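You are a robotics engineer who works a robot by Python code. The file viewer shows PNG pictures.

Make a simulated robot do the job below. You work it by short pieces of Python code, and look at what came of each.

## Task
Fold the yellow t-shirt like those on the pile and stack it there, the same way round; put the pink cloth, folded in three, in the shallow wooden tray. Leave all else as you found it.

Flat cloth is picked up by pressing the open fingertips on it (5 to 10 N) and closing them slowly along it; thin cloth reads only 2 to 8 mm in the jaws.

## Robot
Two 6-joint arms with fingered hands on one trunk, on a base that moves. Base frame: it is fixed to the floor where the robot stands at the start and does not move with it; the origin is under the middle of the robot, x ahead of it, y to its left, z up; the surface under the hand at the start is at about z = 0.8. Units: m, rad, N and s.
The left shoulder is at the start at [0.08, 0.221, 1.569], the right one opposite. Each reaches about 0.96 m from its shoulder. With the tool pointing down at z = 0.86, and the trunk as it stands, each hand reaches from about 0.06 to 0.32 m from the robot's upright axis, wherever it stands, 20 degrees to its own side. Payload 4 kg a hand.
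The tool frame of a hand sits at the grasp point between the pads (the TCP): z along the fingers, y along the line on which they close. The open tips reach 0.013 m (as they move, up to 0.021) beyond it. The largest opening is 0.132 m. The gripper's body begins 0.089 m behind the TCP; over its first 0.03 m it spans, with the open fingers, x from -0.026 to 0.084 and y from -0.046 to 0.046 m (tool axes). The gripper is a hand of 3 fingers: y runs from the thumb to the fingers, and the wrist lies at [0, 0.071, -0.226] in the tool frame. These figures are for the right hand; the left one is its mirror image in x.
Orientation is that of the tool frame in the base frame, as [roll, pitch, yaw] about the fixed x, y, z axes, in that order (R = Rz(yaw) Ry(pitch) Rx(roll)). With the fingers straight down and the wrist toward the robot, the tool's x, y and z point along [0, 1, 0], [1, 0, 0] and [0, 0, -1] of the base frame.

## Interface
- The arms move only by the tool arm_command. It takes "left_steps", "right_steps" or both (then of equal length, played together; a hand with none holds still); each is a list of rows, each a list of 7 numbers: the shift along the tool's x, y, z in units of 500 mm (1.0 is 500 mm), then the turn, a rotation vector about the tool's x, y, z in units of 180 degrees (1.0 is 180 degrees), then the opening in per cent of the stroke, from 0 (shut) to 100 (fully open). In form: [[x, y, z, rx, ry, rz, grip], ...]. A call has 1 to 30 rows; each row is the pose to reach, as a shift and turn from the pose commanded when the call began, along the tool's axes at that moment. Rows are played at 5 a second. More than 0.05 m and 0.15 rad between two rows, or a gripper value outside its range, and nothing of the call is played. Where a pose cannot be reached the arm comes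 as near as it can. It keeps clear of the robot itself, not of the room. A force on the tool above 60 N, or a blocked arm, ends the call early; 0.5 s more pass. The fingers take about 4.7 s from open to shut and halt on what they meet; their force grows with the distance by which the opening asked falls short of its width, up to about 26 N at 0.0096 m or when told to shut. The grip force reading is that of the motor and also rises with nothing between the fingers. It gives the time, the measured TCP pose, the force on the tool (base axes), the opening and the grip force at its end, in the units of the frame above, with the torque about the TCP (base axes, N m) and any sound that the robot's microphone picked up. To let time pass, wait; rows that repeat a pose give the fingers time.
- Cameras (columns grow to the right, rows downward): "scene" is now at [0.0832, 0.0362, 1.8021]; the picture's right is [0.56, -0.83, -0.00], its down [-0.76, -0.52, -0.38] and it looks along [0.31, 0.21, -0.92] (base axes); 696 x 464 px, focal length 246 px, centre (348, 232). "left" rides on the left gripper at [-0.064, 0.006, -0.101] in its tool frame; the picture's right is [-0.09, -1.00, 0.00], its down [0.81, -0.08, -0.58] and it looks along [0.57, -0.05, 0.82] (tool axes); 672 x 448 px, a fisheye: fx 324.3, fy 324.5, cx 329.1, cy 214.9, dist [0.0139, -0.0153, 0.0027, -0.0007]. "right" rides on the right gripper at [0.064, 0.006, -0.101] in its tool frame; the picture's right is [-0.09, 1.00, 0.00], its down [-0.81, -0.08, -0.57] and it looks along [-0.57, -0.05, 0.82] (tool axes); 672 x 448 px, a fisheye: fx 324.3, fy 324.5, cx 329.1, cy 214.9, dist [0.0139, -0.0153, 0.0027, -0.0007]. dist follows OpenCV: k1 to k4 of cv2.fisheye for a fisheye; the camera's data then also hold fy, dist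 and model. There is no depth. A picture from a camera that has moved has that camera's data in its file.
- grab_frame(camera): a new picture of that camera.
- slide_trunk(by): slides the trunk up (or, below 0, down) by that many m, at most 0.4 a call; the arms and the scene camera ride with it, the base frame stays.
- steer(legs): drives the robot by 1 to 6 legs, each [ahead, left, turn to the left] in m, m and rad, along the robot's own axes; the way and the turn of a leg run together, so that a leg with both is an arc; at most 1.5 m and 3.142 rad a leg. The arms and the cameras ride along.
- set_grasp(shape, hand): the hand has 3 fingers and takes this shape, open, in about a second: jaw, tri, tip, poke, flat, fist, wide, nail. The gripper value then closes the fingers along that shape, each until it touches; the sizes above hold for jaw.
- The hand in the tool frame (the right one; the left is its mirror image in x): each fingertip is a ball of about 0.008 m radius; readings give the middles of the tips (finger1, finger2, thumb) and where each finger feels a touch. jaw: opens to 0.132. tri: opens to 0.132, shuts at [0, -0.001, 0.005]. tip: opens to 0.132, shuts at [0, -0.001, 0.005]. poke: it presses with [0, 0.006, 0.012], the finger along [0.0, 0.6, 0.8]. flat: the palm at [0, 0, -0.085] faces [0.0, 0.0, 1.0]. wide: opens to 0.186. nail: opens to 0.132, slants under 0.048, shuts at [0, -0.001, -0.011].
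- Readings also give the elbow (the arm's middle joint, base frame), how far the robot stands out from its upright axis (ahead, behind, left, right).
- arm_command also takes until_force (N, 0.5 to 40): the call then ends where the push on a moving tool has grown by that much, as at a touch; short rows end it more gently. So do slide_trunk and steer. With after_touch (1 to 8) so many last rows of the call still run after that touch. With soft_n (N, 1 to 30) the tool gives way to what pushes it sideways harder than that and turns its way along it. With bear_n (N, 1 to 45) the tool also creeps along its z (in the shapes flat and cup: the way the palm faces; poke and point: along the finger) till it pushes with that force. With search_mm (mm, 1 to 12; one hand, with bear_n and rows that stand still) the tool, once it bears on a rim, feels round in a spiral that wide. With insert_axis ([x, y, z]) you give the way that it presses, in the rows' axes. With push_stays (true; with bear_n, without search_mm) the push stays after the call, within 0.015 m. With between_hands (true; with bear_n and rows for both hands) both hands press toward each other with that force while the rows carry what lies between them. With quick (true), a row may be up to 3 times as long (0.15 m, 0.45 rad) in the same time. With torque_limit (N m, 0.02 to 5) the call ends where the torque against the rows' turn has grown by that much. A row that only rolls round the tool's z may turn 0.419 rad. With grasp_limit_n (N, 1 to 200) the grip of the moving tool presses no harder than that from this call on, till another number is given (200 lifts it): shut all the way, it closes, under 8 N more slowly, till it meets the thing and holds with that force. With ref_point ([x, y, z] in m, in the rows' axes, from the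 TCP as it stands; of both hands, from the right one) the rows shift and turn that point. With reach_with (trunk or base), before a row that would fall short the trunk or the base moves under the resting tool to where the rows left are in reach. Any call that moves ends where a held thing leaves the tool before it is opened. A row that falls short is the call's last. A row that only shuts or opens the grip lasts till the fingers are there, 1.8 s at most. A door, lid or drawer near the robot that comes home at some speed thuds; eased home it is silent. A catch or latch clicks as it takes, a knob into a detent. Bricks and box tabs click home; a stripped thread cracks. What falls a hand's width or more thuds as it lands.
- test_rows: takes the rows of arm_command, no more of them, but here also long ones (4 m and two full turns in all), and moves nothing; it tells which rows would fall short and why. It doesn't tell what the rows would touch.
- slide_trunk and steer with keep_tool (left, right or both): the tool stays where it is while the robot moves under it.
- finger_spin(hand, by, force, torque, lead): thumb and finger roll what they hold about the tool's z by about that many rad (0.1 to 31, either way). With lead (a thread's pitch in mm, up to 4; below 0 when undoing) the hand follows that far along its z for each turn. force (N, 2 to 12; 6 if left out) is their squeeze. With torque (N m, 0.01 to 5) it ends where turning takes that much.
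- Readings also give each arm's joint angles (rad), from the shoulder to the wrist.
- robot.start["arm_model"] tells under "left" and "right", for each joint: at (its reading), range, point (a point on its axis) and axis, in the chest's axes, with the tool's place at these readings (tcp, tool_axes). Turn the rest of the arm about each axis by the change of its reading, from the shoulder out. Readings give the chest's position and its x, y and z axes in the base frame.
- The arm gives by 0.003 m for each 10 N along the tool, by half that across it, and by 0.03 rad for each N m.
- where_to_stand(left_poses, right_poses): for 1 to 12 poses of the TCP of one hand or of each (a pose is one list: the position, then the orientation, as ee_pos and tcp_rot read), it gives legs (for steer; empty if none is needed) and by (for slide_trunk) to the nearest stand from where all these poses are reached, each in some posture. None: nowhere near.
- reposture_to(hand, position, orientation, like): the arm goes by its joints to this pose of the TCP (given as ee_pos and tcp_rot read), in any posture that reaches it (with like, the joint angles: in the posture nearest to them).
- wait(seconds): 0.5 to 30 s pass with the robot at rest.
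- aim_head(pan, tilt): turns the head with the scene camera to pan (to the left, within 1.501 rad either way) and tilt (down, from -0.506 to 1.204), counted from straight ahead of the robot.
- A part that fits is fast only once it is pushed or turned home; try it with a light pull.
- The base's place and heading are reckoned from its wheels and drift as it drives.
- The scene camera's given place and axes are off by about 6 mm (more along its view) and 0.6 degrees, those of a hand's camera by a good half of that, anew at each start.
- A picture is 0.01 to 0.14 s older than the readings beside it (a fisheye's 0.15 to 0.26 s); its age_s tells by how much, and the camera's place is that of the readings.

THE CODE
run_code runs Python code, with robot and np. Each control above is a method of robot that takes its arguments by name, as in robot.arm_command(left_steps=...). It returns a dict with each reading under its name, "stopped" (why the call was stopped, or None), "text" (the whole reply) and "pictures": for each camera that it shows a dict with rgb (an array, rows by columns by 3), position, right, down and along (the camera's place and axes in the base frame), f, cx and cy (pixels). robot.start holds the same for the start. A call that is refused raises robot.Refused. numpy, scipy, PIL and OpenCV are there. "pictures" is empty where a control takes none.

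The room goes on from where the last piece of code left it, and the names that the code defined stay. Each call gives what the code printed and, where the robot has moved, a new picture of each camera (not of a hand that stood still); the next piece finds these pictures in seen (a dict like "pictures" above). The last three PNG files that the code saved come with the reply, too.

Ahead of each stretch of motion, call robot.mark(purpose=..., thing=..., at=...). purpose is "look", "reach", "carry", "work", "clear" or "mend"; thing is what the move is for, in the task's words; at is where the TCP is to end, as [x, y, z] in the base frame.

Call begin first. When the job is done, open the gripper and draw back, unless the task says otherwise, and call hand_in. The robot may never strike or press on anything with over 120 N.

Request:
begin()

```text
The code runs in /workdir/runs/start0.
time_s: 0.0
left_ee_pos: [0.3731, 0.5418, 0.8991]
left_tcp_rot: [-3.141, 0.0, 1.571]
left_contact_force: [0.0, 0.0, 0.0]
left_moment: [0.0, 0.0, 0.0]
left_finger_gap: 0.1318
left_grip_force: 0.0
left_shape: jaw
left_fingertips: [[-0.0113, 0.0738, 0.006], [0.0114, 0.0746, 0.0051], [-0.0002, -0.075, 0.0043]]
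left_joint angles: [0.724, 0.316, 0.0, 1.077, -0.468, -1.913, -0.763]
left_elbow: [0.194, 0.322, 1.225]
right_ee_pos: [0.4156, 0.0138, 0.8989]
right_tcp_rot: [-3.14, 0.002, 1.571]
right_contact_force: [0.0, 0.0, 0.0]
right_moment: [0.0, 0.0, 0.0]
right_finger_gap: 0.1318
right_grip_force: 0.0
right_shape: jaw
right_fingertips: [[0.0122, 0.0734, 0.0047], [-0.0118, 0.0743, 0.0047], [0.0003, -0.0751, 0.004]]
right_joint angles: [-0.524, 0.265, 0.0, 1.145, 0.363, -2.012, 0.578]
right_elbow: [0.197, -0.153, 1.217]
trunk travel left (down, up): [-0.822, 0.018]
robot x, y, heading: [0.0036, -0.0021, -0.0]
stands out: [0.55, 0.29, 0.6, 0.32]
chest position: [0.0034, 0.0021, 1.5691]
chest axes: [[1.0, 0.0, -0.0021], [0.0, 1.0, -0.0014], [0.0021, 0.0014, 1.0]]
head pan, tilt: [0.6, 1.178]
at 0 s; pictures: scene, right, left
```

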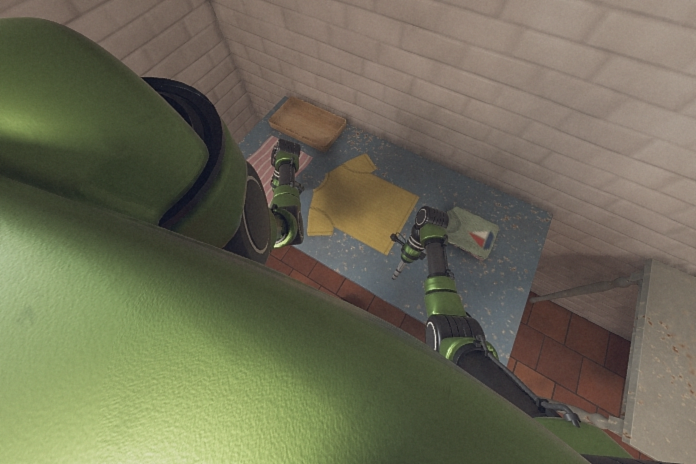

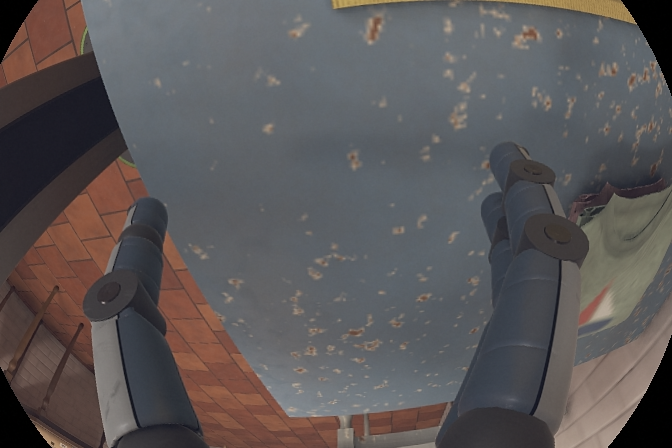

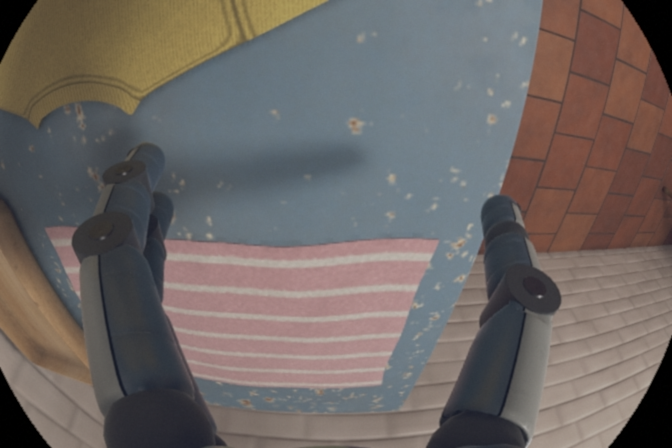

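```python
import cv2, numpy as np, json
from PIL import Image
print(robot.start.keys())
P=robot.start['pictures']
for k,v in P.items():
    print(k,{a:b for a,b in v.items() if a!='rgb'})
print(robot.start['arm_model'])
im=P['scene']['rgb']
Image.fromarray(cv2.resize(im[70:330,220:580],None,fx=4,fy=4,interpolation=cv2.INTER_CUBIC)).save('s.png')
print([m for m in dir(robot) if not m.startswith('_')])
```

```text
dict_keys(['stopped', 'text', 'time_s', 'left_ee_pos', 'left_tcp_rot', 'left_contact_force', 'left_moment', 'left_finger_gap', 'left_grip_force', 'left_shape', 'left_fingertips', 'left_joint angles', 'left_elbow', 'right_ee_pos', 'right_tcp_rot', 'right_contact_force', 'right_moment', 'right_finger_gap', 'right_grip_force', 'right_shape', 'right_fingertips', 'right_joint angles', 'right_elbow', 'trunk travel left (down, up)', 'robot x, y, heading', 'stands out', 'chest position', 'chest axes', 'head pan, tilt', 'pictures', 'arm_model'])
scene {'position': array([0.0832, 0.0362, 1.8021]), 'right': array([ 5.648e-01, -8.252e-01, -1.000e-04]), 'down': array([-0.7632, -0.5224, -0.3803]), 'along': array([ 0.3138,  0.2149, -0.9249]), 'f': 246.3, 'cx': 348.0, 'cy': 232.0, 'age_s': 0.05}
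right {'position': array([0.4223, 0.0775, 0.9999]), 'right': array([ 0.9957, -0.0926, -0.0014]), 'down': array([-0.0748, -0.8141,  0.5759]), 'along': array([-0.0544, -0.5734, -0.8175]), 'f': 324.3, 'cx': 329.1, 'cy': 214.9, 'fy': 324.5, 'dist': array([ 0.0139, -0.0153,  0.0027, -0.0007]), 'model': 'fisheye', 'age_s': 0.192}
left {'position': array([0.3802, 0.4778, 1.0009]), 'right': array([-9.956e-01, -9.350e-02, -5.000e-04]), 'down': array([-0.0767,  0.814 ,  0.5758]), 'along': array([-0.0534,  0.5734, -0.8176]), 'f': 324.3, 'cx': 329.1, 'cy': 214.9, 'fy': 324.5, 'dist': array([ 0.0139, -0.0153,  0.0027, -0.0007]), 'model': 'fisheye', 'age_s': 0.236}
{'left': {'at': [0.72379, 0.31556, 0.0, 1.07687, -0.46845, -1.91323, -0.76306], 'range': [[-1.8675, 1.8675], [-1.15192, 2.16421], [0.0, 0.0], [0.03491, 2.56563], [-2.86234, 2.86234], [-2.00713, 2.00713], [-3.00197, 3.00197]], 'point': [[0.0764, 0.2186, 0.1042], [0.0766, 0.2187, 0.0006], [0.103, 0.242, -0.1063], [0.1916, 0.3201, -0.3437], [0.2674, 0.3871, -0.4002], [0.4389, 0.5387, -0.441], [0.3942, 0.5388, -0.4948]], 'axis': [[-0.0021, -0.0014, 1.0], [0.6623, -0.7493, 0.0004], [0.0, 0.0, 0.0], [0.6623, -0.7493, 0.0004], [-0.7377, -0.652, 0.1751], [0.5318, -0.721, -0.4442], [0.6395, -0.002, 0.7688]], 'slides': [False, False, False, False, False, False, False], 'tcp': [0.3692, 0.5394, -0.6669], 'tool_axes': [[-0.0006, 1.0, 0.0031], [1.0, 0.0006, 0.0043], [0.0043, 0.0031, -1.0]]}, 'right': {'at': [-0.52342, 0.26616, 0.0, 1.14494, 0.36338, -2.01254, 0.5777], 'range': [[-1.8675, 1.8675], [-1.15192, 2.16421], [0.0, 0.0], [0.03491, 2.56563], [-2.86234, 2.86234], [-2.00713, 2.00713], [-3.00197, 3.00197]], 'point': [[0.0764, -0.2231, 0.1036], [0.0766, -0.223, 0.0], [0.1025, -0.208, -0.1085], [0.1945, -0.1549, -0.3515], [0.283, -0.1038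, -0.4061], [0.4819, 0.011, -0.4425], [0.437, 0.0111, -0.4962]], 'axis': [[0.0021, 0.0014, -1.0], [0.4999, -0.8661, -0.0001], [0.0, 0.0, 0.0], [0.4999, -0.8661, -0.0001], [0.8554, 0.4938, -0.1565], [0.4191, -0.8373, -0.3512], [-0.6409, 0.0012, -0.7676]], 'slides': [False, False, False, False, False, False, False], 'tcp': [0.4118, 0.0114, -0.6683], 'tool_axes': [[0.0002, 1.0, 0.0014], [1.0, -0.0002, 0.0025], [0.0025, 0.0014, -1.0]]}}
['Refused', 'start']
at 0 s; pictures: s.png
```

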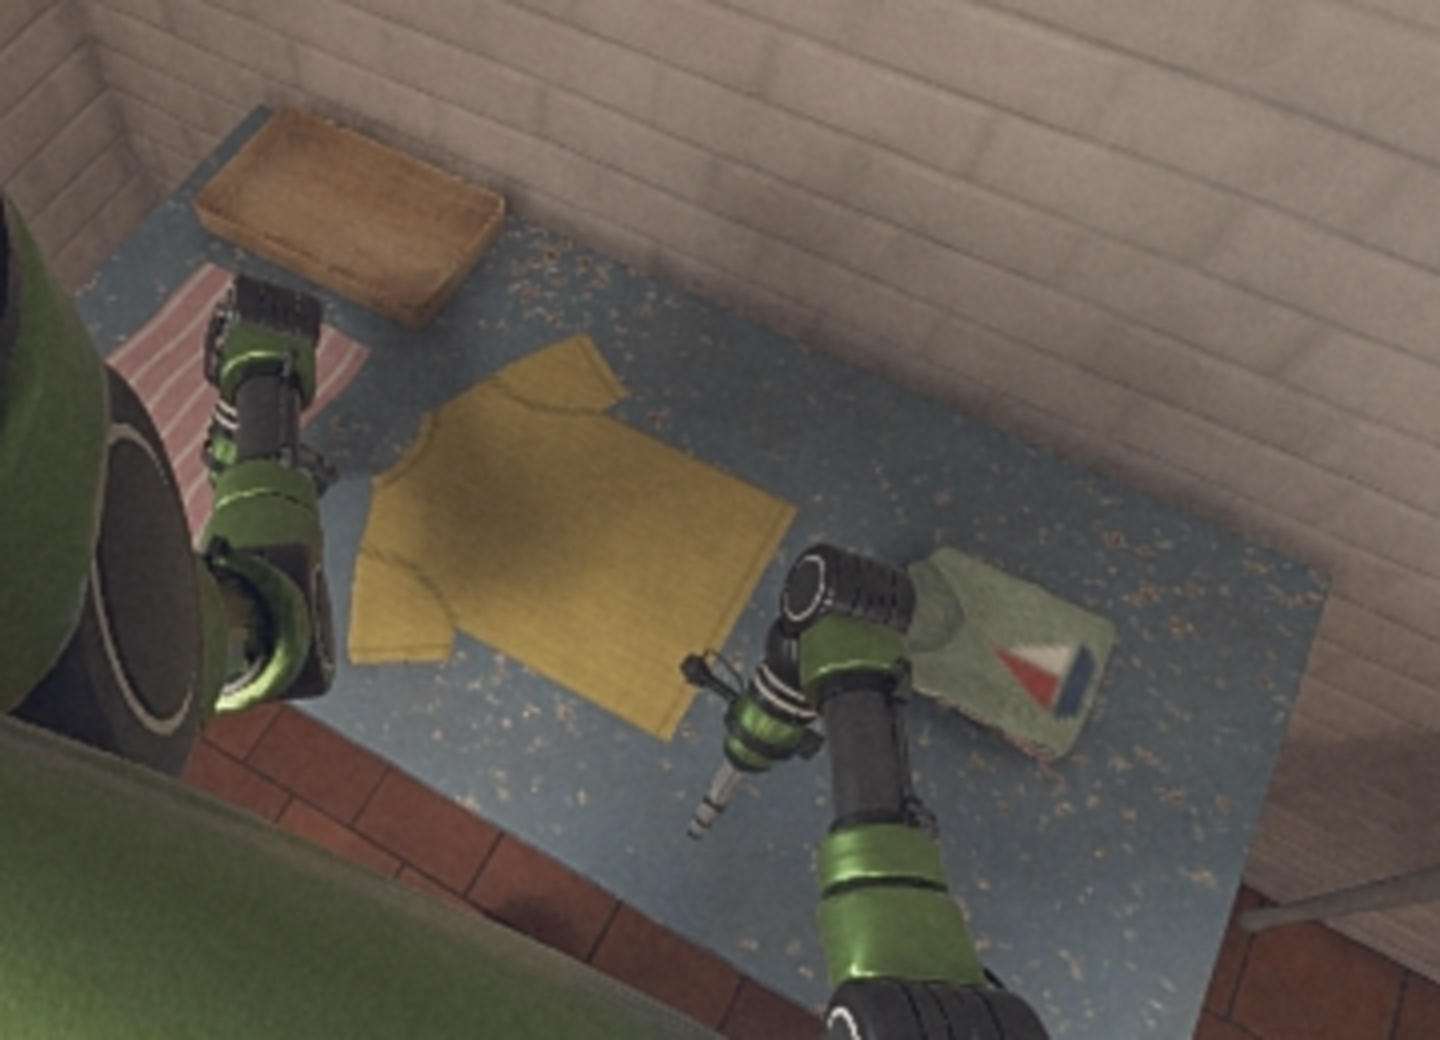

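```python
def proj(c,X):
    X=np.asarray(X,float); d=X-np.array(c['position'])
    x=d@np.array(c['right']); y=d@np.array(c['down']); z=d@np.array(c['along'])
    if c.get('model')=='fisheye':
        r=np.hypot(x,y); th=np.arctan2(r,z); k=c['dist']
        td=th*(1+k[0]*th**2+k[1]*th**4+k[2]*th**6+k[3]*th**8)
        s=td/np.maximum(r,1e-9)
        u=c['f']*x*s+c['cx']; v=c['fy']*y*s+c['cy']
        u=np.where(th>1.4,-1e4,u)
        return np.stack([u,v],-1)
    z=np.where(z<1e-3,1e-3,z)
    return np.stack([c['f']*x/z+c['cx'],c['f']*y/z+c['cy']],-1)
def ray(c,u,v):
    if c.get('model')=='fisheye':
        a=(u-c['cx'])/c['f']; b=(v-c['cy'])/c['fy']; td=np.hypot(a,b); th=td; k=c['dist']
        for _ in range(20): th=td/(1+k[0]*th**2+k[1]*th**4+k[2]*th**6+k[3]*th**8)
        s=np.sin(th)/max(td,1e-9); d=np.array([a*s,b*s,np.cos(th)])
    else: d=np.array([(u-c['cx'])/c['f'],(v-c['cy'])/c['f'],1])
    d=d[0]*np.array(c['right'])+d[1]*np.array(c['down'])+d[2]*np.array(c['along'])
    return d/np.linalg.norm(d)
def hit(c,u,v,z=0.8):
    d=ray(c,u,v); p=np.array(c['position']); return p+d*(z-p[2])/d[2]
def ortho(c,xr=(0.2,1.0),yr=(-0.5,1.1),z=0.8,res=1000,name=None,grid=0.05,gain=1.0):
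    # picture up = +x, picture left = +y
    H=int((xr[1]-xr[0])*res); W=int((yr[1]-yr[0])*res)
    xs=xr[1]-(np.arange(H)+.5)/res; ys=yr[1]-(np.arange(W)+.5)/res
    X=np.stack([np.repeat(xs[:,None],W,1),np.repeat(ys[None],H,0),np.full((H,W),z)],-1)
    uv=proj(c,X).astype(np.float32)
    o=cv2.remap(c['rgb'],uv[...,0],uv[...,1],cv2.INTER_CUBIC)
    o=np.clip(o.astype(float)*gain,0,255).astype(np.uint8)
    if grid:
        ov=o.copy()
        for x in np.arange(np.ceil(xr[0]/grid-1e-6)*grid,xr[1],grid):
            r=int(round((xr[1]-x)*res)); cv2.line(ov,(0,r),(W,r),(255,255,255),1)
        for y in np.arange(np.ceil(yr[0]/grid-1e-6)*grid,yr[1],grid):
            r=int(round((yr[1]-y)*res)); cv2.line(ov,(r,0),(r,H),(255,255,255),1)
        o=cv2.addWeighted(ov,0.22,o,0.78,0)
        for x in np.arange(np.ceil(xr[0]/grid-1e-6)*grid,xr[1],grid):
            r=int(round((xr[1]-x)*res)); cv2.putText(o,'%.2f'%x,(2,r-2),0,0.4,(255,255,0),1)
        for y in np.arange(np.ceil(yr[0]/grid-1e-6)*grid,yr[1],grid):
            r=int(round((yr[1]-y)*res)); cv2.putText(o,'%.2f'%y,(r-14,12),0,0.4,(255,255,0),1)
    if name: Image.fromarray(o).save(name)
    return o
ortho(P['scene'],name='o1.png',gain=1.4);
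ortho(P['left'],xr=(0.2,0.9),yr=(0.3,1.1),res=1400,name='o2.png',gain=1.3);
ortho(P['right'],xr=(0.2,0.9),yr=(-0.5,0.3),res=1400,name='o3.png',gain=1.3);
```

```text
at 0 s; pictures: o1.png, o2.png, o3.png
```

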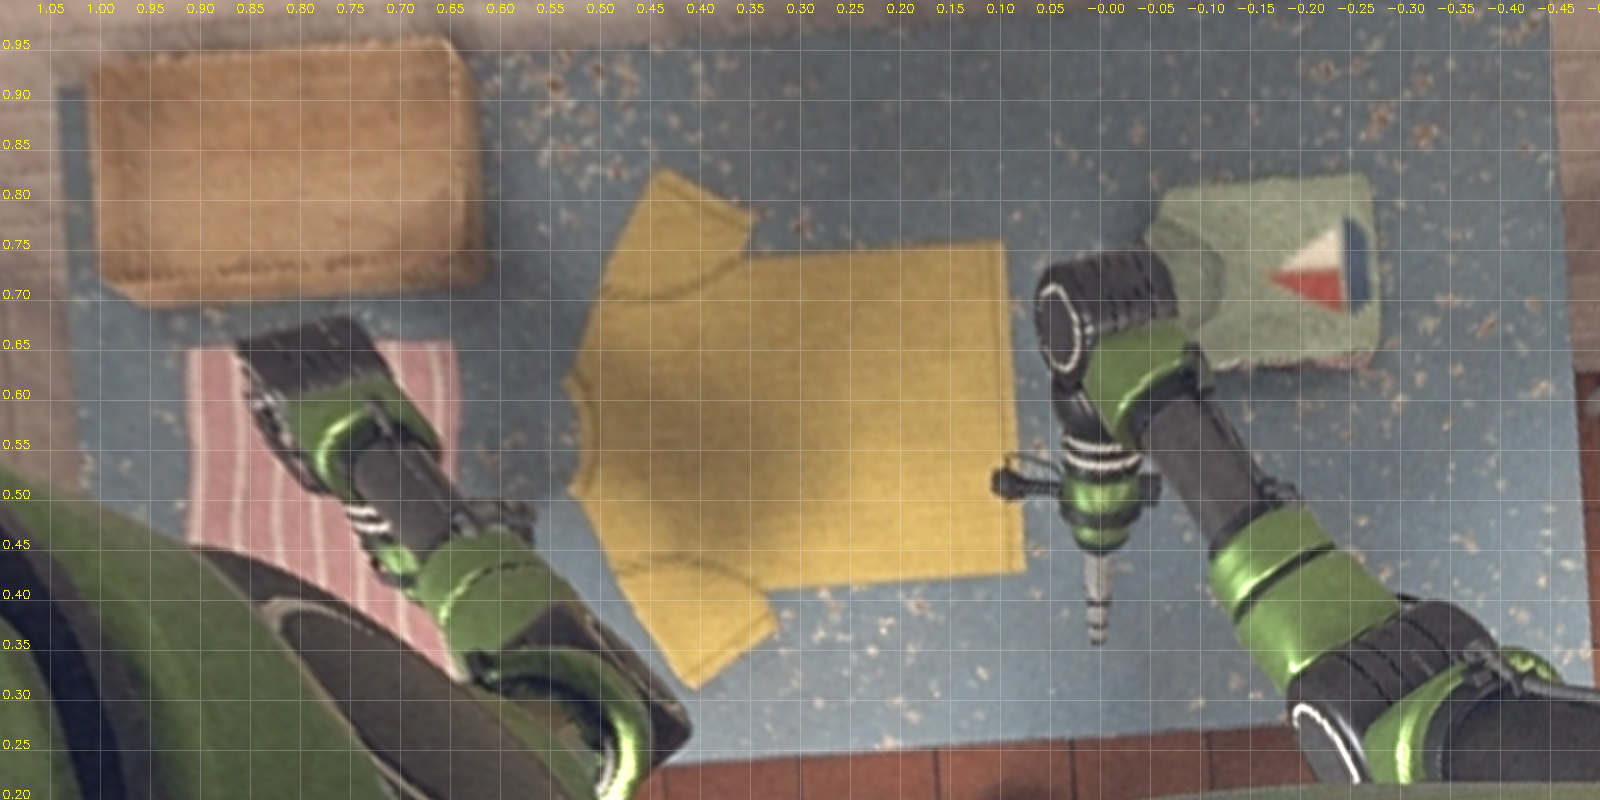

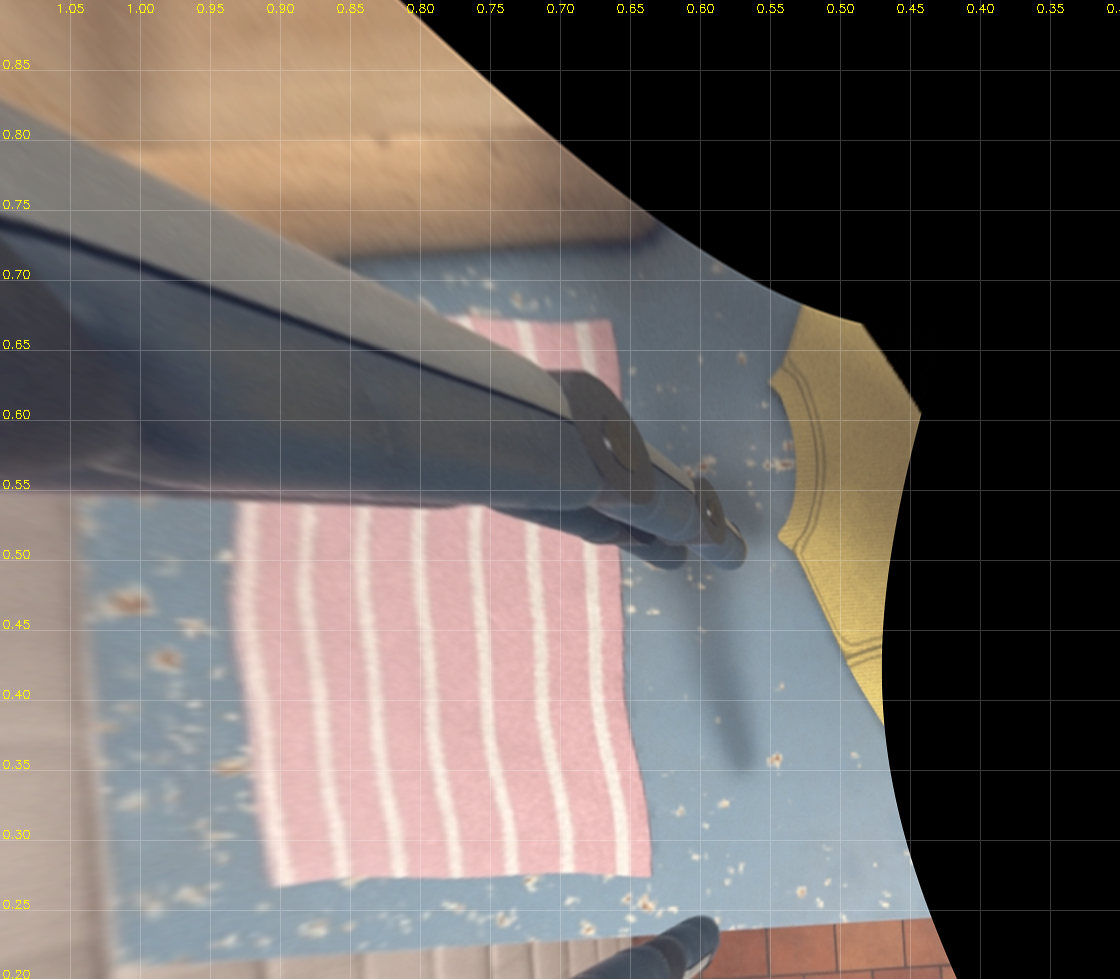

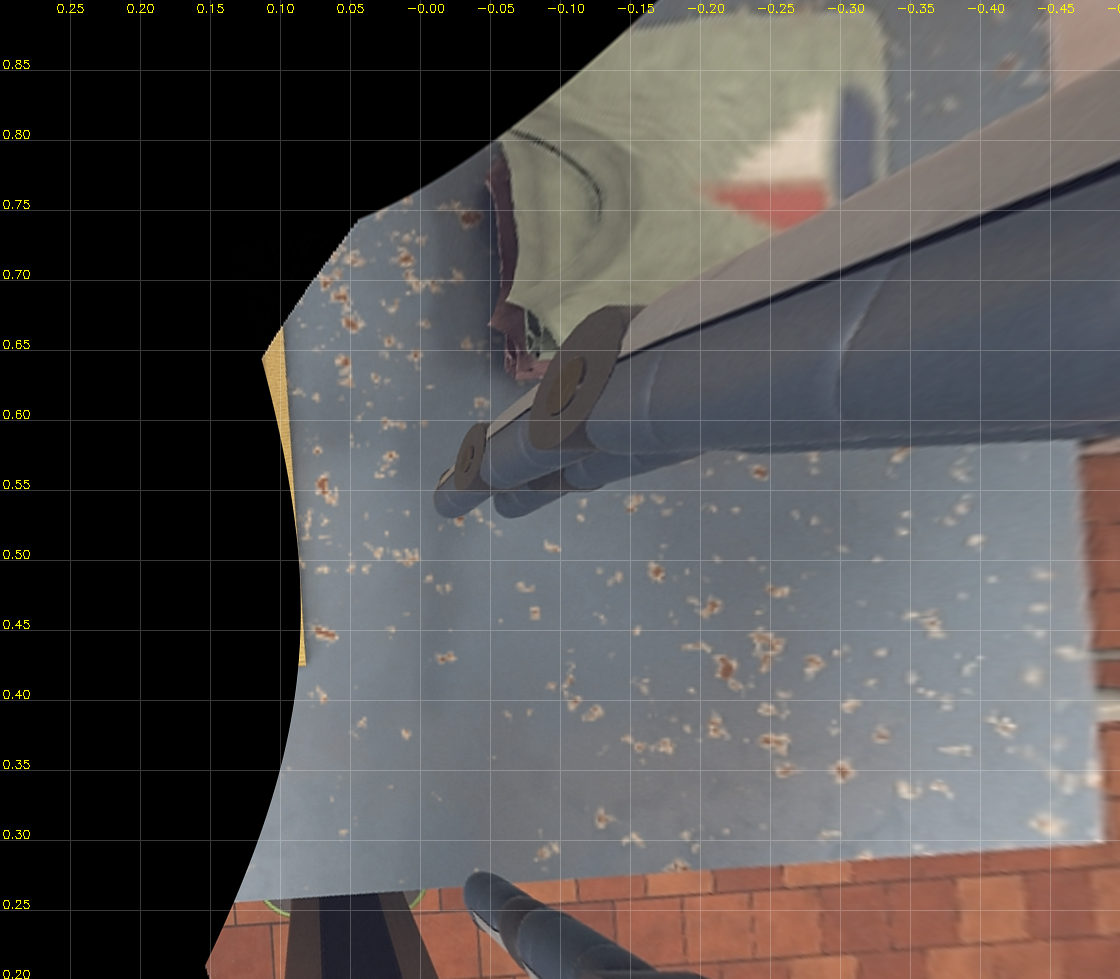

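```python
from scipy.spatial.transform import Rotation as Rot
from scipy.optimize import least_squares
AM=robot.start['arm_model']
IDX=[0,1,3,4,5,6]
def rodr(a,t):
    a=np.asarray(a,float); a=a/np.linalg.norm(a); K=np.array([[0,-a[2],a[1]],[a[2],0,-a[0]],[-a[1],a[0],0]])
    return np.eye(3)+np.sin(t)*K+(1-np.cos(t))*K@K
def fk(h,q,full=False):
    m=AM[h]; R=np.eye(3); t=np.zeros(3); pts=[]; axs=[]
    for k,i in enumerate(IDX):
        p=np.array(m['point'][i]); pts.append(R@p+t); axs.append(R@np.array(m['axis'][i]))
        Ri=rodr(m['axis'][i],q[k]-m['at'][i])
        t=t+R@(p-Ri@p); R=R@Ri
    pos=R@np.array(m['tcp'])+t; Rt=R@np.array(m['tool_axes']).T
    return (pos,Rt,np.array(pts),np.array(axs)) if full else (pos,Rt)
LIM={h:np.array([AM[h]['range'][i] for i in IDX]) for h in AM}
def ik(h,p,R,q0,it=60):
    q=np.array(q0,float); lo,hi=LIM[h].T
    for _ in range(it):
        pp,RR,pts,axs=fk(h,q,True)
        e=np.r_[p-pp,0.3*Rot.from_matrix(R@RR.T).as_rotvec()]
        if np.linalg.norm(e)<2e-4: break
        J=np.vstack([np.cross(axs,pp-pts).T,0.3*axs.T])
        dq=J.T@np.linalg.solve(J@J.T+1e-4*np.eye(6),e)
        dq*=min(1,0.4/np.abs(dq).max()); q=np.clip(q+dq,lo,hi)
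    return q,np.linalg.norm(e)
def Rtool(yaw,lean=(0,0,0)):
    # yaw: direction (deg) of tool y in the base xy-plane; lean: rotation vector (deg) in base axes
    a=np.radians(yaw); y=np.array([np.cos(a),np.sin(a),0]); z=np.array([0,0,-1.]); x=np.cross(y,z)
    return Rot.from_rotvec(np.radians(lean)).as_matrix()@np.stack([x,y,z],1)
rng=np.random.default_rng(0)
def allik(h,p,R,n=14):
    S=[]
    for _ in range(n):
        q0=rng.uniform(LIM[h][:,0],LIM[h][:,1]); q0[0]=rng.uniform(-.5,.5); q0[1]=0.6;q0[2]=1.0
        q,e=ik(h,p,R,q0)
        if e<1e-3 and not any(np.abs(q-s).max()<0.05 for s in S): S.append(q)
    return S
np.set_printoptions(precision=3,suppress=True,linewidth=170)
for h in AM:
    print(fk(h,np.zeros(6),True))
for zc in (1.569,1.35,1.25):
  for yaw in (0,90,180,-90):
    for x in (0.35,0.5,0.65,0.8):
        S=allik('right',np.array([x,-0.15,0.81-zc]),Rtool(yaw))
        print(zc,yaw,x,[s.round(2).tolist() for s in S])
```

```text
(array([ 0.169,  0.22 , -0.934]), array([[ 0.   ,  0.765,  0.644],
       [ 1.   , -0.001,  0.001],
       [ 0.001,  0.644, -0.765]]), array([[ 0.076,  0.219,  0.104],
       [ 0.077,  0.219,  0.001],
       [ 0.115,  0.219, -0.374],
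       [ 0.078,  0.219, -0.484],
       [ 0.078,  0.22 , -0.716],
       [ 0.078,  0.22 , -0.786]]), array([[-0.002, -0.001,  1.   ],
       [ 0.   , -1.   , -0.001],
       [ 0.   , -1.   , -0.001],
       [-0.002, -0.001,  1.   ],
       [ 0.   , -1.   , -0.001],
       [-0.002, -0.001,  1.   ]]))
(array([ 0.17 , -0.222, -0.935]), array([[ 0.   ,  0.765,  0.644],
       [ 1.   , -0.001,  0.001],
       [ 0.001,  0.644, -0.765]]), array([[ 0.076, -0.223,  0.104],
       [ 0.077, -0.223, -0.   ],
       [ 0.115, -0.222, -0.375],
       [ 0.078, -0.222, -0.485],
       [ 0.078, -0.222, -0.717],
       [ 0.078, -0.222, -0.787]]), array([[ 0.002,  0.001, -1.   ],
       [ 0.   , -1.   , -0.001],
       [ 0.   , -1.   , -0.001],
       [ 0.002,  0.001, -1.   ],
       [ 0.   , -1.   , -0.001],
       [ 0.002,  0.001, -1.   ]]))
1.569 0 0.35 [[-0.21, 0.02, 1.18, 0.14, -1.88, 0.2]]
1.569 0 0.5 []
1.569 0 0.65 []
1.569 0 0.8 []
1.569 90 0.35 [[-0.48, -0.1, 1.3, -0.61, -1.58, -0.98], [-0.48, -0.1, 1.3, 2.54, 1.58, 2.17]]
1.569 90 0.5 [[-0.33, 0.34, 0.74, -0.67, -1.39, -1.02], [-0.33, 0.34, 0.74, 2.47, 1.39, 2.12]]
1.569 90 0.65 []
1.569 90 0.8 []
1.569 180 0.35 [[-0.34, -0.33, 1.51, -0.43, -0.55, -2.5], [-0.34, -0.33, 1.51, 2.71, 0.55, 0.64]]
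1.569 180 0.5 [[-0.2, 0.05, 1.15, -0.26, -0.52, -2.76]]
1.569 180 0.65 []
1.569 180 0.8 []
1.569 -90 0.35 [[-0.01, -0.19, 1.39, -2.41, 1.29, -1.81], [-0.01, -0.19, 1.39, 0.73, -1.29, 1.33]]
1.569 -90 0.5 [[-0.0, 0.25, 0.88, -2.4, 1.24, -1.86], [-0.0, 0.25, 0.88, 0.75, -1.24, 1.28]]
1.569 -90 0.65 []
1.569 -90 0.8 []
1.35 0 0.35 []
1.35 0 0.5 []
1.35 0 0.65 [[-0.11, 0.98, 0.28, 0.08, -1.96, 0.12], [-0.11, 1.05, 0.13, 0.07, -1.88, 0.11]]
1.35 0 0.8 []
1.35 90 0.35 []
1.35 90 0.5 [[-0.33, 0.18, 1.63, -0.72, -1.97, -1.48], [-0.33, 0.18, 1.63, 2.42, 1.97, 1.66]]
1.35 90 0.65 [[-0.24, 0.62, 0.97, -0.69, -1.74, -1.39], [-0.24, 0.62, 0.97, 2.46, 1.74, 1.75]]
1.35 90 0.8 []
1.35 180 0.35 [[-0.34, -0.44, 2.24, -0.24, -1.14, -2.77]]
1.35 180 0.5 [[-0.2, -0.05, 1.91, -0.14, -1.18, -2.93]]
1.35 180 0.65 [[-0.14, 0.35, 1.4, -0.11, -1.06, -2.98]]
1.35 180 0.8 []
1.35 -90 0.35 [[-0.01, -0.28, 2.12, 0.72, -1.78, 1.76], [-0.01, -0.28, 2.12, -2.43, 1.78, -1.39]]
1.35 -90 0.5 [[-0.0, 0.12, 1.71, 0.71, -1.77, 1.75], [-0.0, 0.12, 1.71, -2.43, 1.77, -1.39]]
1.35 -90 0.65 [[-0.0, 0.55, 1.08, -2.44, 1.62, -1.53], [-0.0, 0.55, 1.08, 0.7, -1.62, 1.62]]
1.35 -90 0.8 []
1.25 0 0.35 []
1.25 0 0.5 []
1.25 0 0.65 []
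1.25 0 0.8 []
1.25 90 0.35 []
1.25 90 0.5 []
1.25 90 0.65 [[-0.24, 0.63, 1.23, -0.74, -1.96, -1.58], [-0.25, 0.63, 1.24, 2.4, 1.96, 1.56]]
1.25 90 0.8 []
1.25 180 0.35 [[-0.35, -0.35, 2.49, -0.22, -1.47, -2.85]]
1.25 180 0.5 [[-0.2, 0.04, 2.11, -0.13, -1.47, -2.97]]
1.25 180 0.65 []
1.25 180 0.8 []
1.25 -90 0.35 []
1.25 -90 0.5 [[-0.0, 0.2, 1.92, 0.77, -1.98, 1.95], [-0.0, 0.2, 1.92, -2.37, 1.98, -1.19]]
1.25 -90 0.65 [[-0.0, 0.58, 1.33, 0.73, -1.83, 1.8], [-0.0, 0.58, 1.33, -2.42, 1.83, -1.35]]
1.25 -90 0.8 []
at 0 s; pictures: none, as the robot has not moved
```

```python
def grab(cam,n=1):
    acc=None
    for i in range(n):
        r=robot.grab_frame(camera=cam); c=dict(r['pictures'][cam])
        acc=c['rgb'].astype(float) if acc is None else acc+c['rgb']
    c['rgb']=np.clip(acc/n+.5,0,255).astype(np.uint8); return c
S0=grab('scene',5); L0=grab('left',2); R0=grab('right',2)
print(S0['position'],S0['along'],L0['position'],R0['position'])
def gray(c,xr,yr,z,res=500):
    o=ortho(c,xr,yr,z,res,grid=0).astype(np.float32)
    g=o[...,0]
    return cv2.GaussianBlur(g,(0,0),1.5)-cv2.GaussianBlur(g,(0,0),8)
def match(c1,c2,x,y,z,w=0.04,m=0.03,res=500):
    a=gray(c1,(x-w,x+w),(y-w,y+w),z,res); b=gray(c2,(x-w-m,x+w+m),(y-w-m,y+w+m),z,res)
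    r=cv2.matchTemplate(b,a,cv2.TM_CCOEFF_NORMED); _,mx,_,(j,i)=cv2.minMaxLoc(r)
    def sub(a,b,c): 
        d=a-2*b+c; return 0 if d==0 else .5*(a-c)/d
    di=sub(*r[i-1:i+2,j]) if 0<i<r.shape[0]-1 else 0; dj=sub(*r[i,j-1:j+2]) if 0<j<r.shape[1]-1 else 0
    return -(i+di-(r.shape[0]-1)/2)/res,-(j+dj-(r.shape[1]-1)/2)/res,mx
for z in (0.80,0.805):
  print(z)
  for c,pts in ((R0,[(0.36,0.03),(0.38,-0.12),(0.52,-0.33),(0.45,-0.41),(0.55,-0.40),(0.68,0.04),(0.35,-0.43)]),(L0,[(0.52,0.97),(0.5,0.88),(0.46,0.82),(0.6,0.58),(0.66,0.68)])):
    for x,y in pts: print((x,y),np.round(match(c,S0,x,y,z),4))
ortho(S0,xr=(0.28,0.9),yr=(-0.32,0.6),res=1700,name='o1.png',gain=1.5);
Image.fromarray(cv2.resize(R0['rgb'][150:370,520:672],None,fx=5,fy=5,interpolation=cv2.INTER_CUBIC)).save('s.png')
```

```text
[0.083 0.036 1.802] [ 0.314  0.215 -0.925] [0.38  0.478 1.001] [0.422 0.077 1.   ]
0.8
(0.36, 0.03) [ 0.007 -0.006  0.569]
(0.38, -0.12) [ 0.026 -0.023  0.44 ]
(0.52, -0.33) [ 0.001 -0.004  0.852]
(0.45, -0.41) [ 0.003 -0.003  0.952]
(0.55, -0.4) [ 0.    -0.005  0.468]
(0.68, 0.04) [ 0.012 -0.022  0.298]
(0.35, -0.43) [-0.001 -0.002  0.305]
(0.52, 0.97) [-0.007 -0.026  0.575]
(0.5, 0.88) [0.016 0.019 0.578]
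(0.46, 0.82) [0.031 0.026 0.43 ]
(0.6, 0.58) [-0.009 -0.012  0.668]
(0.66, 0.68) [-0.013 -0.013  0.516]
0.805
(0.36, 0.03) [ 0.004 -0.007  0.575]
(0.38, -0.12) [ 0.024 -0.027  0.391]
(0.52, -0.33) [ 0.001 -0.013  0.854]
(0.45, -0.41) [ 0.002 -0.014  0.934]
(0.55, -0.4) [ 0.002 -0.014  0.476]
(0.68, 0.04) [ 0.013 -0.023  0.242]
(0.35, -0.43) [-0.005 -0.013  0.346]
(0.52, 0.97) [-0.005 -0.011  0.39 ]
(0.5, 0.88) [ 0.03  -0.014  0.334]
(0.46, 0.82) [0.031 0.03  0.409]
(0.6, 0.58) [-0.006 -0.013  0.705]
(0.66, 0.68) [-0.008 -0.012  0.581]
at 0 s; pictures: o1.png, s.png
```

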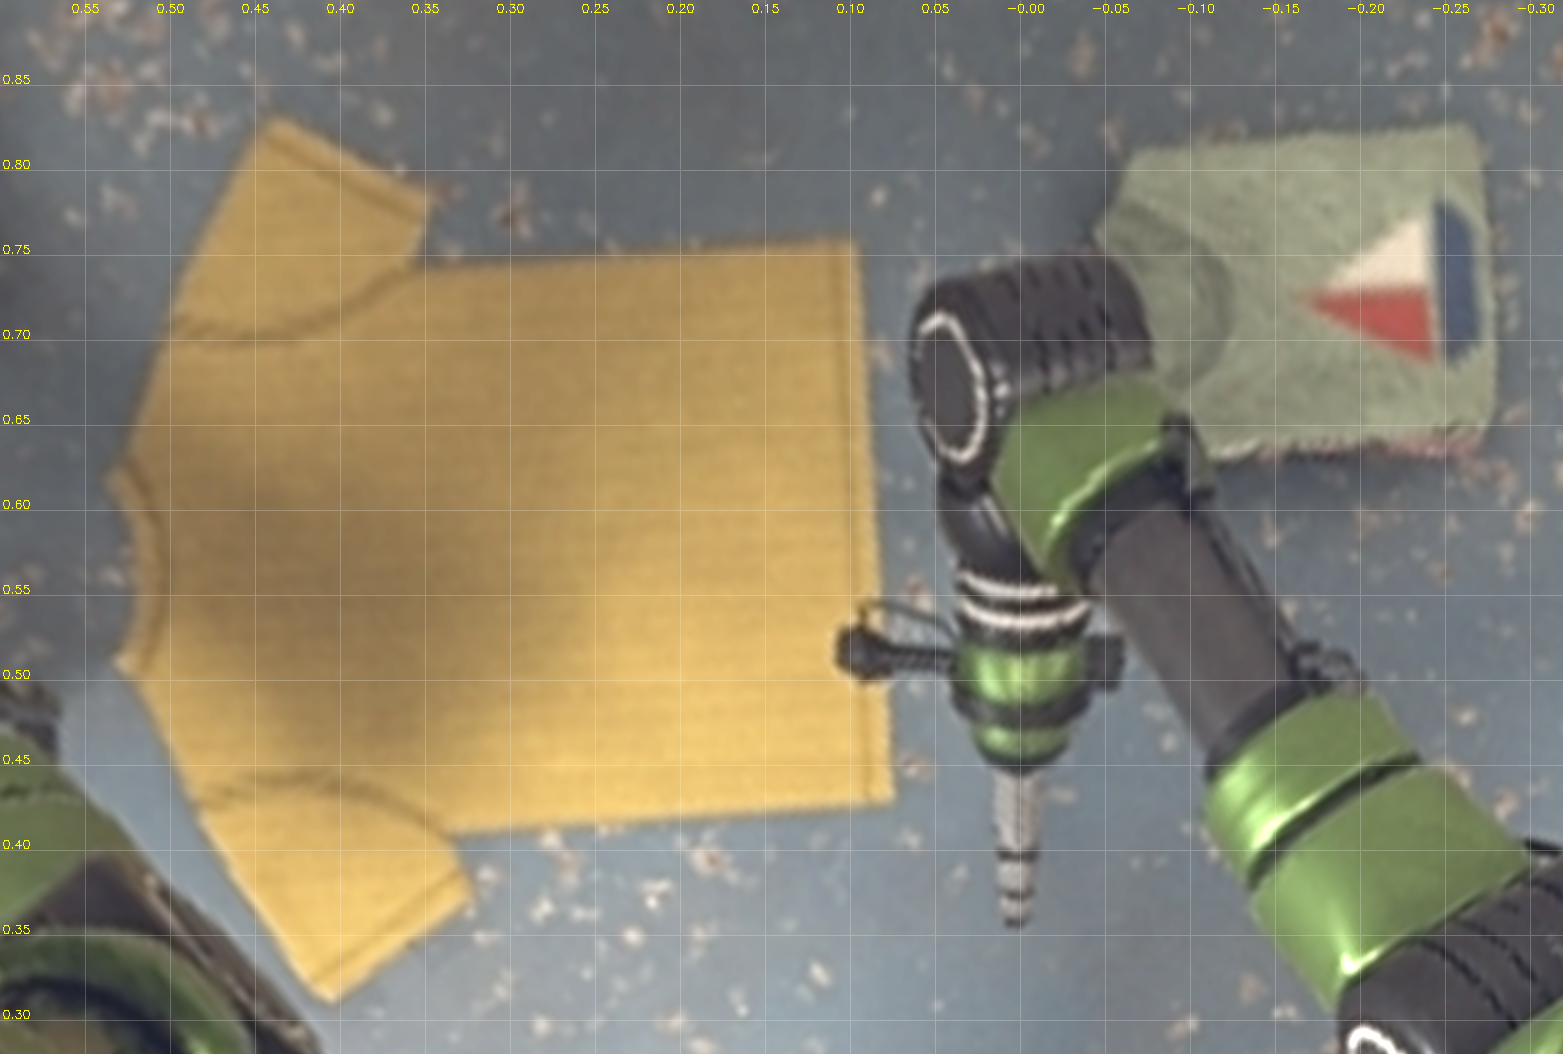

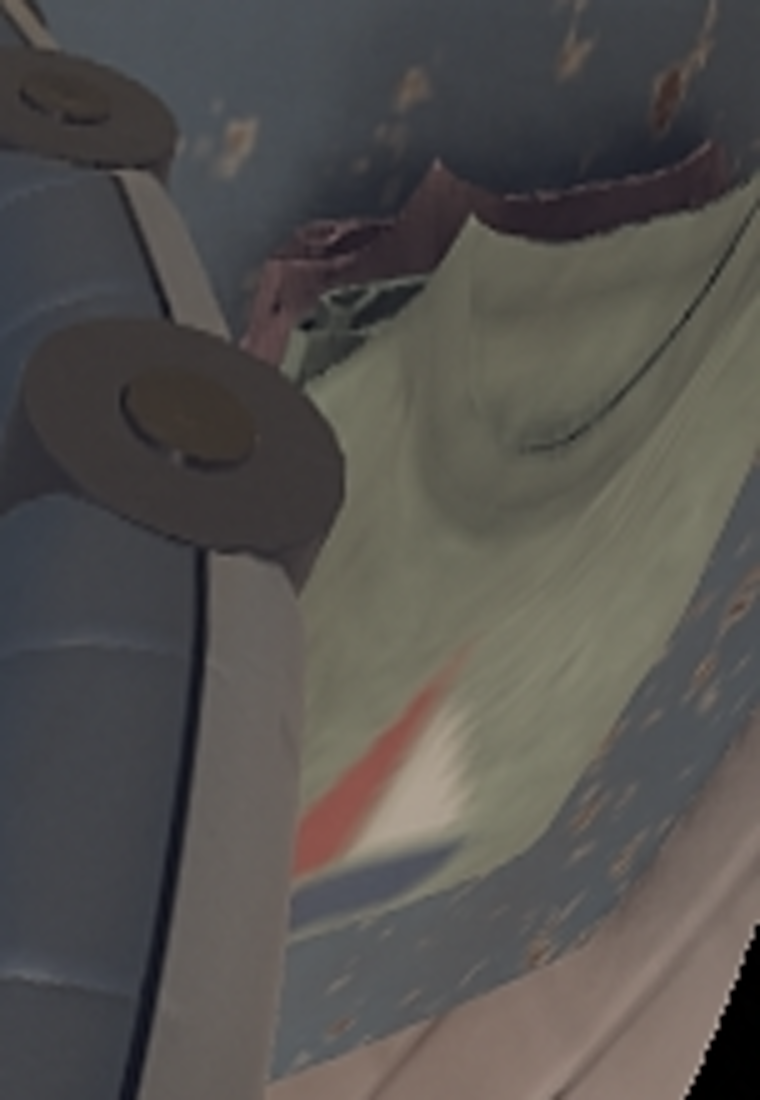

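```python
def Rz(d): return Rot.from_euler('z',d,degrees=True).as_matrix()
def rpy(R): return Rot.from_matrix(R).as_euler('xyz').tolist()
th=3.6; O=np.array([0.594,0.092,0]); U=Rz(th)@np.array([1.,0,0]); V=Rz(th)@np.array([0,1.,0]); Z=np.array([0,0,1.])
def sh(u,v,z): return O+u*U+v*V+z*Z
def margin(h,q): return np.min(np.minimum(q-LIM[h][:,0],LIM[h][:,1]-q))
def solve(h,p,R,base,zc,q0):
    Rb=Rz(base[2]); return ik(h,Rb.T@(p-np.array([base[0],base[1],zc])),Rb.T@R,q0)
qR=np.array([-0.2,0.05,1.6,-0.2,-1.0,-2.7]); qL=np.array([0.2,0.05,1.6,0.2,-1.0,2.7])
def L(deg): return V*deg   # + : fingers point toward the robot
poses={'right':[(sh(-0.145,0.02,.815),Rtool(th+172)),(sh(-0.03,0.02,.83),Rtool(th+172,L(35))),(sh(0.145,0.02,.815),Rtool(th+165)),(sh(0.03,0.02,.83),Rtool(th+165,L(-35)))],
       'left':[(sh(-0.22,0.315,.815),Rtool(th-160)),(sh(0.04,0.315,.83),Rtool(th-175,L(35))),(sh(0.22,0.315,.815),Rtool(th-180)),(sh(-0.04,0.315,.83),Rtool(th-165,L(-35)))]}
for base in ((0.08,0.27,th),(0.12,0.28,th)):
  for zc in (1.45,1.40,1.35):
    print(base,zc)
    for h,q0 in (('right',qR),('left',qL)):
        for p,R in poses[h]:
            q,e=solve(h,p,R,base,zc,q0); print('  ',h,q,round(e,3))
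r=robot.where_to_stand(left_poses=[list(p)+rpy(R) for p,R in poses['left']],right_poses=[list(p)+rpy(R) for p,R in poses['right']])
print(r['text'])
```

```text
(0.08, 0.27, 3.6) 1.45
   right [-0.199 -0.442  1.964 -0.283 -0.875 -2.694] 0.0
   right [-0.091  0.242  1.32  -0.098 -1.49  -2.936] 0.0
   right [-0.101  0.359  1.109 -0.316 -0.83  -2.643] 0.0
   right [-0.187 -0.247  1.628 -1.291 -0.361 -1.613] 0.0
   left [-0.747 -0.325  1.971 -0.625 -1.333  3.002] 0.404
   left [-0.221  0.548  0.853 -0.073 -1.332  3.002] 0.139
   left [-0.2    0.785  0.396 -0.259 -0.508  3.002] 0.163
   left [-0.758 -0.158  1.74  -1.22  -0.962  3.002] 0.518
(0.08, 0.27, 3.6) 1.4
   right [-0.2   -0.454  2.117 -0.256 -1.011 -2.74 ] 0.0
   right [-0.091  0.236  1.473 -0.098 -1.637 -2.95 ] 0.0
   right [-0.101  0.338  1.287 -0.279 -0.98  -2.701] 0.0
   right [-0.187 -0.277  1.801 -0.974 -0.423 -1.955] 0.0
   left [-0.739 -0.346  2.126 -0.608 -1.438  3.002] 0.377
   left [-0.22   0.509  1.066 -0.071 -1.505  3.002] 0.135
   left [-0.197  0.648  0.8   -0.179 -0.768  3.002] 0.132
   left [-0.714 -0.212  1.924 -1.123 -0.972  3.002] 0.466
(0.08, 0.27, 3.6) 1.35
   right [-0.2   -0.446  2.258 -0.237 -1.156 -2.781] 0.0
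   right [-0.091  0.25   1.6   -0.1   -1.778 -2.964] 0.0
   right [-0.101  0.341  1.428 -0.258 -1.12  -2.745] 0.0
   right [-0.187 -0.288  1.956 -0.758 -0.517 -2.198] 0.0
   left [-0.733 -0.347  2.268 -0.6   -1.55   3.002] 0.351
   left [-0.22   0.502  1.222 -0.072 -1.654  3.002] 0.132
   left [-0.197  0.613  1.004 -0.154 -0.936  3.002] 0.12
   left [-0.678 -0.242  2.079 -1.032 -1.     3.002] 0.418
(0.12, 0.28, 3.6) 1.45
   right [-0.203 -0.552  2.027 -0.298 -0.831 -2.671] 0.0
   right [-0.082  0.125  1.473 -0.097 -1.526 -2.948] 0.0
   right [-0.094  0.231  1.293 -0.296 -0.881 -2.674] 0.0
   right [-0.187 -0.352  1.709 -1.352 -0.356 -1.547] 0.0
   left [-0.896 -0.346  1.993 -0.66  -1.423  3.002] 0.442
   left [-0.252  0.409  1.077 -0.074 -1.42   3.002] 0.147
   left [-0.226  0.545  0.831 -0.221 -0.704  3.002] 0.152
   left [-0.882 -0.199  1.779 -1.248 -1.079  3.002] 0.534
(0.12, 0.28, 3.6) 1.4
   right [-0.204 -0.571  2.183 -0.268 -0.963 -2.719] 0.0
   right [-0.082  0.124  1.619 -0.098 -1.671 -2.962] 0.0
   right [-0.094  0.219  1.454 -0.266 -1.025 -2.725] 0.0
   right [-0.188 -0.385  1.882 -1.026 -0.409 -1.898] 0.0
   left [-0.888 -0.371  2.153 -0.65  -1.525  3.002] 0.414
   left [-0.252  0.389  1.254 -0.073 -1.576  3.002] 0.143
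   left [-0.225  0.497  1.055 -0.185 -0.877  3.002] 0.136
   left [-0.845 -0.256  1.967 -1.174 -1.09   3.002] 0.485
(0.12, 0.28, 3.6) 1.35
   right [-0.204 -0.57   2.328 -0.246 -1.104 -2.762] 0.0
   right [-0.082  0.142  1.743 -0.1   -1.812 -2.976] 0.0
   right [-0.094  0.229  1.588 -0.247 -1.163 -2.765] 0.0
   right [-0.188 -0.4    2.039 -0.796 -0.497 -2.154] 0.0
   left [-0.883 -0.376  2.298 -0.65  -1.634  3.002] 0.386
   left [-0.251  0.393  1.394 -0.074 -1.719  3.002] 0.14
   left [-0.225  0.486  1.218 -0.166 -1.025  3.002] 0.126
   left [-0.812 -0.289  2.127 -1.102 -1.114  3.002] 0.44
legs: [[0.225, 0.225, 0.0]]
by: -0.2
at 0 s; pictures: scene
```

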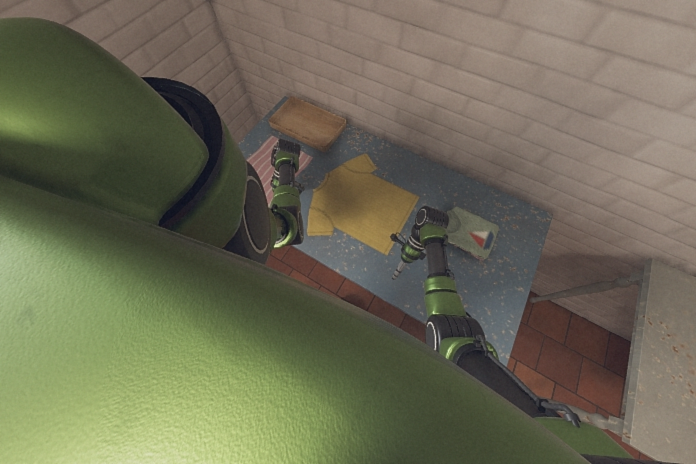

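```python
qL=qR.copy()
for base in ((0.10,0.27,th),(0.14,0.28,th)):
  for zc in (1.47,1.42,1.37):
    print(base,zc)
    for h,q0 in (('left',qL),):
        for p,R in poses[h]:
            q,e=solve(h,p,R,base,zc,q0); print('  ',h,q,round(e,3))
ST=dict(robot.start)
def upd(r):
    for k,v in r.items():
        if k!='pictures': ST[k]=v
    return r
def pose(h): return np.array(ST[h+'_ee_pos']),Rot.from_euler('xyz',ST[h+'_tcp_rot']).as_matrix()
def qnow(h): return np.array(ST[h+'_joint angles'])[IDX]
def chest(): return np.array(ST['chest position']),np.array(ST['chest axes']).T
def fkw(h,q):
    c,C=chest(); p,R=fk(h,q); return c+C@p,C@R
def ikw(h,p,R,q0):
    c,C=chest(); return ik(h,C.T@(p-c),C.T@R,q0)
def row(ref,p,R,g):
    p0,R0_=ref
    return list(R0_.T@(p-p0)/0.5)+list(Rot.from_matrix(R0_.T@R).as_rotvec()/np.pi)+[float(g)]
for h in ('left','right'):
    print(h,fkw(h,qnow(h))[0]-pose(h)[0],Rot.from_matrix(fkw(h,qnow(h))[1]@pose(h)[1].T).as_rotvec())
```

```text
(0.1, 0.27, 3.6) 1.47
   left [-0.861 -0.518  1.949 -0.688 -1.232 -1.762] 0.0
   left [-0.227  0.456  0.941 -0.074 -1.329 -2.83 ] 0.0
   left [-0.201  0.656  0.551 -0.252 -0.535 -2.768] 0.0
   left [-0.633 -0.359  1.651 -1.457 -0.774 -1.296] 0.0
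(0.1, 0.27, 3.6) 1.42
   left [-0.86  -0.542  2.11  -0.663 -1.338 -1.851] 0.0
   left [-0.226  0.421  1.145 -0.072 -1.497 -2.843] 0.0
   left [-0.201  0.56   0.877 -0.185 -0.759 -2.85 ] 0.0
   left [-0.633 -0.401  1.833 -1.319 -0.799 -1.49 ] 0.0
(0.1, 0.27, 3.6) 1.37
   left [-0.859 -0.548  2.258 -0.648 -1.451 -1.94 ] 0.0
   left [-0.226  0.415  1.3   -0.072 -1.646 -2.854] 0.0
   left [-0.201  0.529  1.075 -0.159 -0.924 -2.889] 0.0
   left [-0.632 -0.425  1.996 -1.195 -0.842 -1.672] 0.0
(0.14, 0.28, 3.6) 1.47
   left [-1.079 -0.561  1.971 -0.707 -1.356 -1.575] 0.0
   left [-0.26   0.325  1.143 -0.075 -1.402 -2.802] 0.0
   left [-0.23   0.465  0.883 -0.234 -0.678 -2.779] 0.0
   left [-0.787 -0.423  1.693 -1.447 -0.918 -1.244] 0.0
(0.14, 0.28, 3.6) 1.42
   left [-1.079 -0.589  2.134 -0.692 -1.458 -1.663] 0.0
   left [-0.26   0.304  1.319 -0.074 -1.557 -2.814] 0.0
   left [-0.23   0.419  1.105 -0.194 -0.851 -2.834] 0.0
   left [-0.787 -0.468  1.875 -1.346 -0.941 -1.412] 0.0
(0.14, 0.28, 3.6) 1.37
   left [-1.078 -0.599  2.284 -0.687 -1.566 -1.754] 0.0
   left [-0.26   0.307  1.461 -0.075 -1.701 -2.825] 0.0
   left [-0.23   0.406  1.271 -0.173 -1.001 -2.869] 0.0
   left [-0.786 -0.495  2.04  -1.253 -0.977 -1.574] 0.0
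left [-0.002 -0.001  0.002] [ 0.002 -0.004  0.001]
right [-0.002 -0.001  0.001] [ 0.001 -0.002 -0.   ]
at 0 s; pictures: none, as the robot has not moved
```

```python
robot.mark(purpose='reach',thing='yellow t-shirt',at=[0.45,0.10,0.87])
r=upd(robot.steer(legs=[[0.105,0.269,0.063]]))
print(r['text'])
```

```text
time_s: 2.9
left_ee_pos: [0.4366, 0.8313, 0.8997]
left_tcp_rot: [-3.14, 0.0, 1.63]
left_contact_force: [0.4, 0.4, 0.4]
left_moment: [-0.08, 0.06, 0.02]
left_finger_gap: 0.1318
left_grip_force: 0.0
left_shape: jaw
left_fingertips: [[-0.0113, 0.0738, 0.006], [0.0114, 0.0746, 0.0051], [-0.0002, -0.075, 0.0043]]
left_joint angles: [0.723, 0.316, 0.0, 1.077, -0.468, -1.915, -0.763]
left_elbow: [0.272, 0.602, 1.225]
right_ee_pos: [0.5104, 0.3066, 0.8991]
right_tcp_rot: [-3.138, 0.002, 1.63]
right_contact_force: [-0.4, -0.2, 0.4]
right_moment: [0.05, -0.06, 0.0]
right_finger_gap: 0.1318
right_grip_force: 0.0
right_shape: jaw
right_fingertips: [[0.0122, 0.0734, 0.0047], [-0.0118, 0.0743, 0.0047], [0.0003, -0.0751, 0.004]]
right_joint angles: [-0.522, 0.265, 0.0, 1.145, 0.363, -2.014, 0.578]
right_elbow: [0.303, 0.128, 1.217]
trunk travel left (down, up): [-0.822, 0.018]
robot x, y, heading: [0.0982, 0.2691, 0.059]
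stands out: [0.55, 0.29, 0.6, 0.32]
chest position: [0.0994, 0.2705, 1.5691]
chest axes: [[0.9982, 0.0594, -0.0018], [-0.0594, 0.9982, -0.0007], [0.0018, 0.0008, 1.0]]
head pan, tilt: [0.6, 1.178]
at 3 s; pictures: scene, right, left
```

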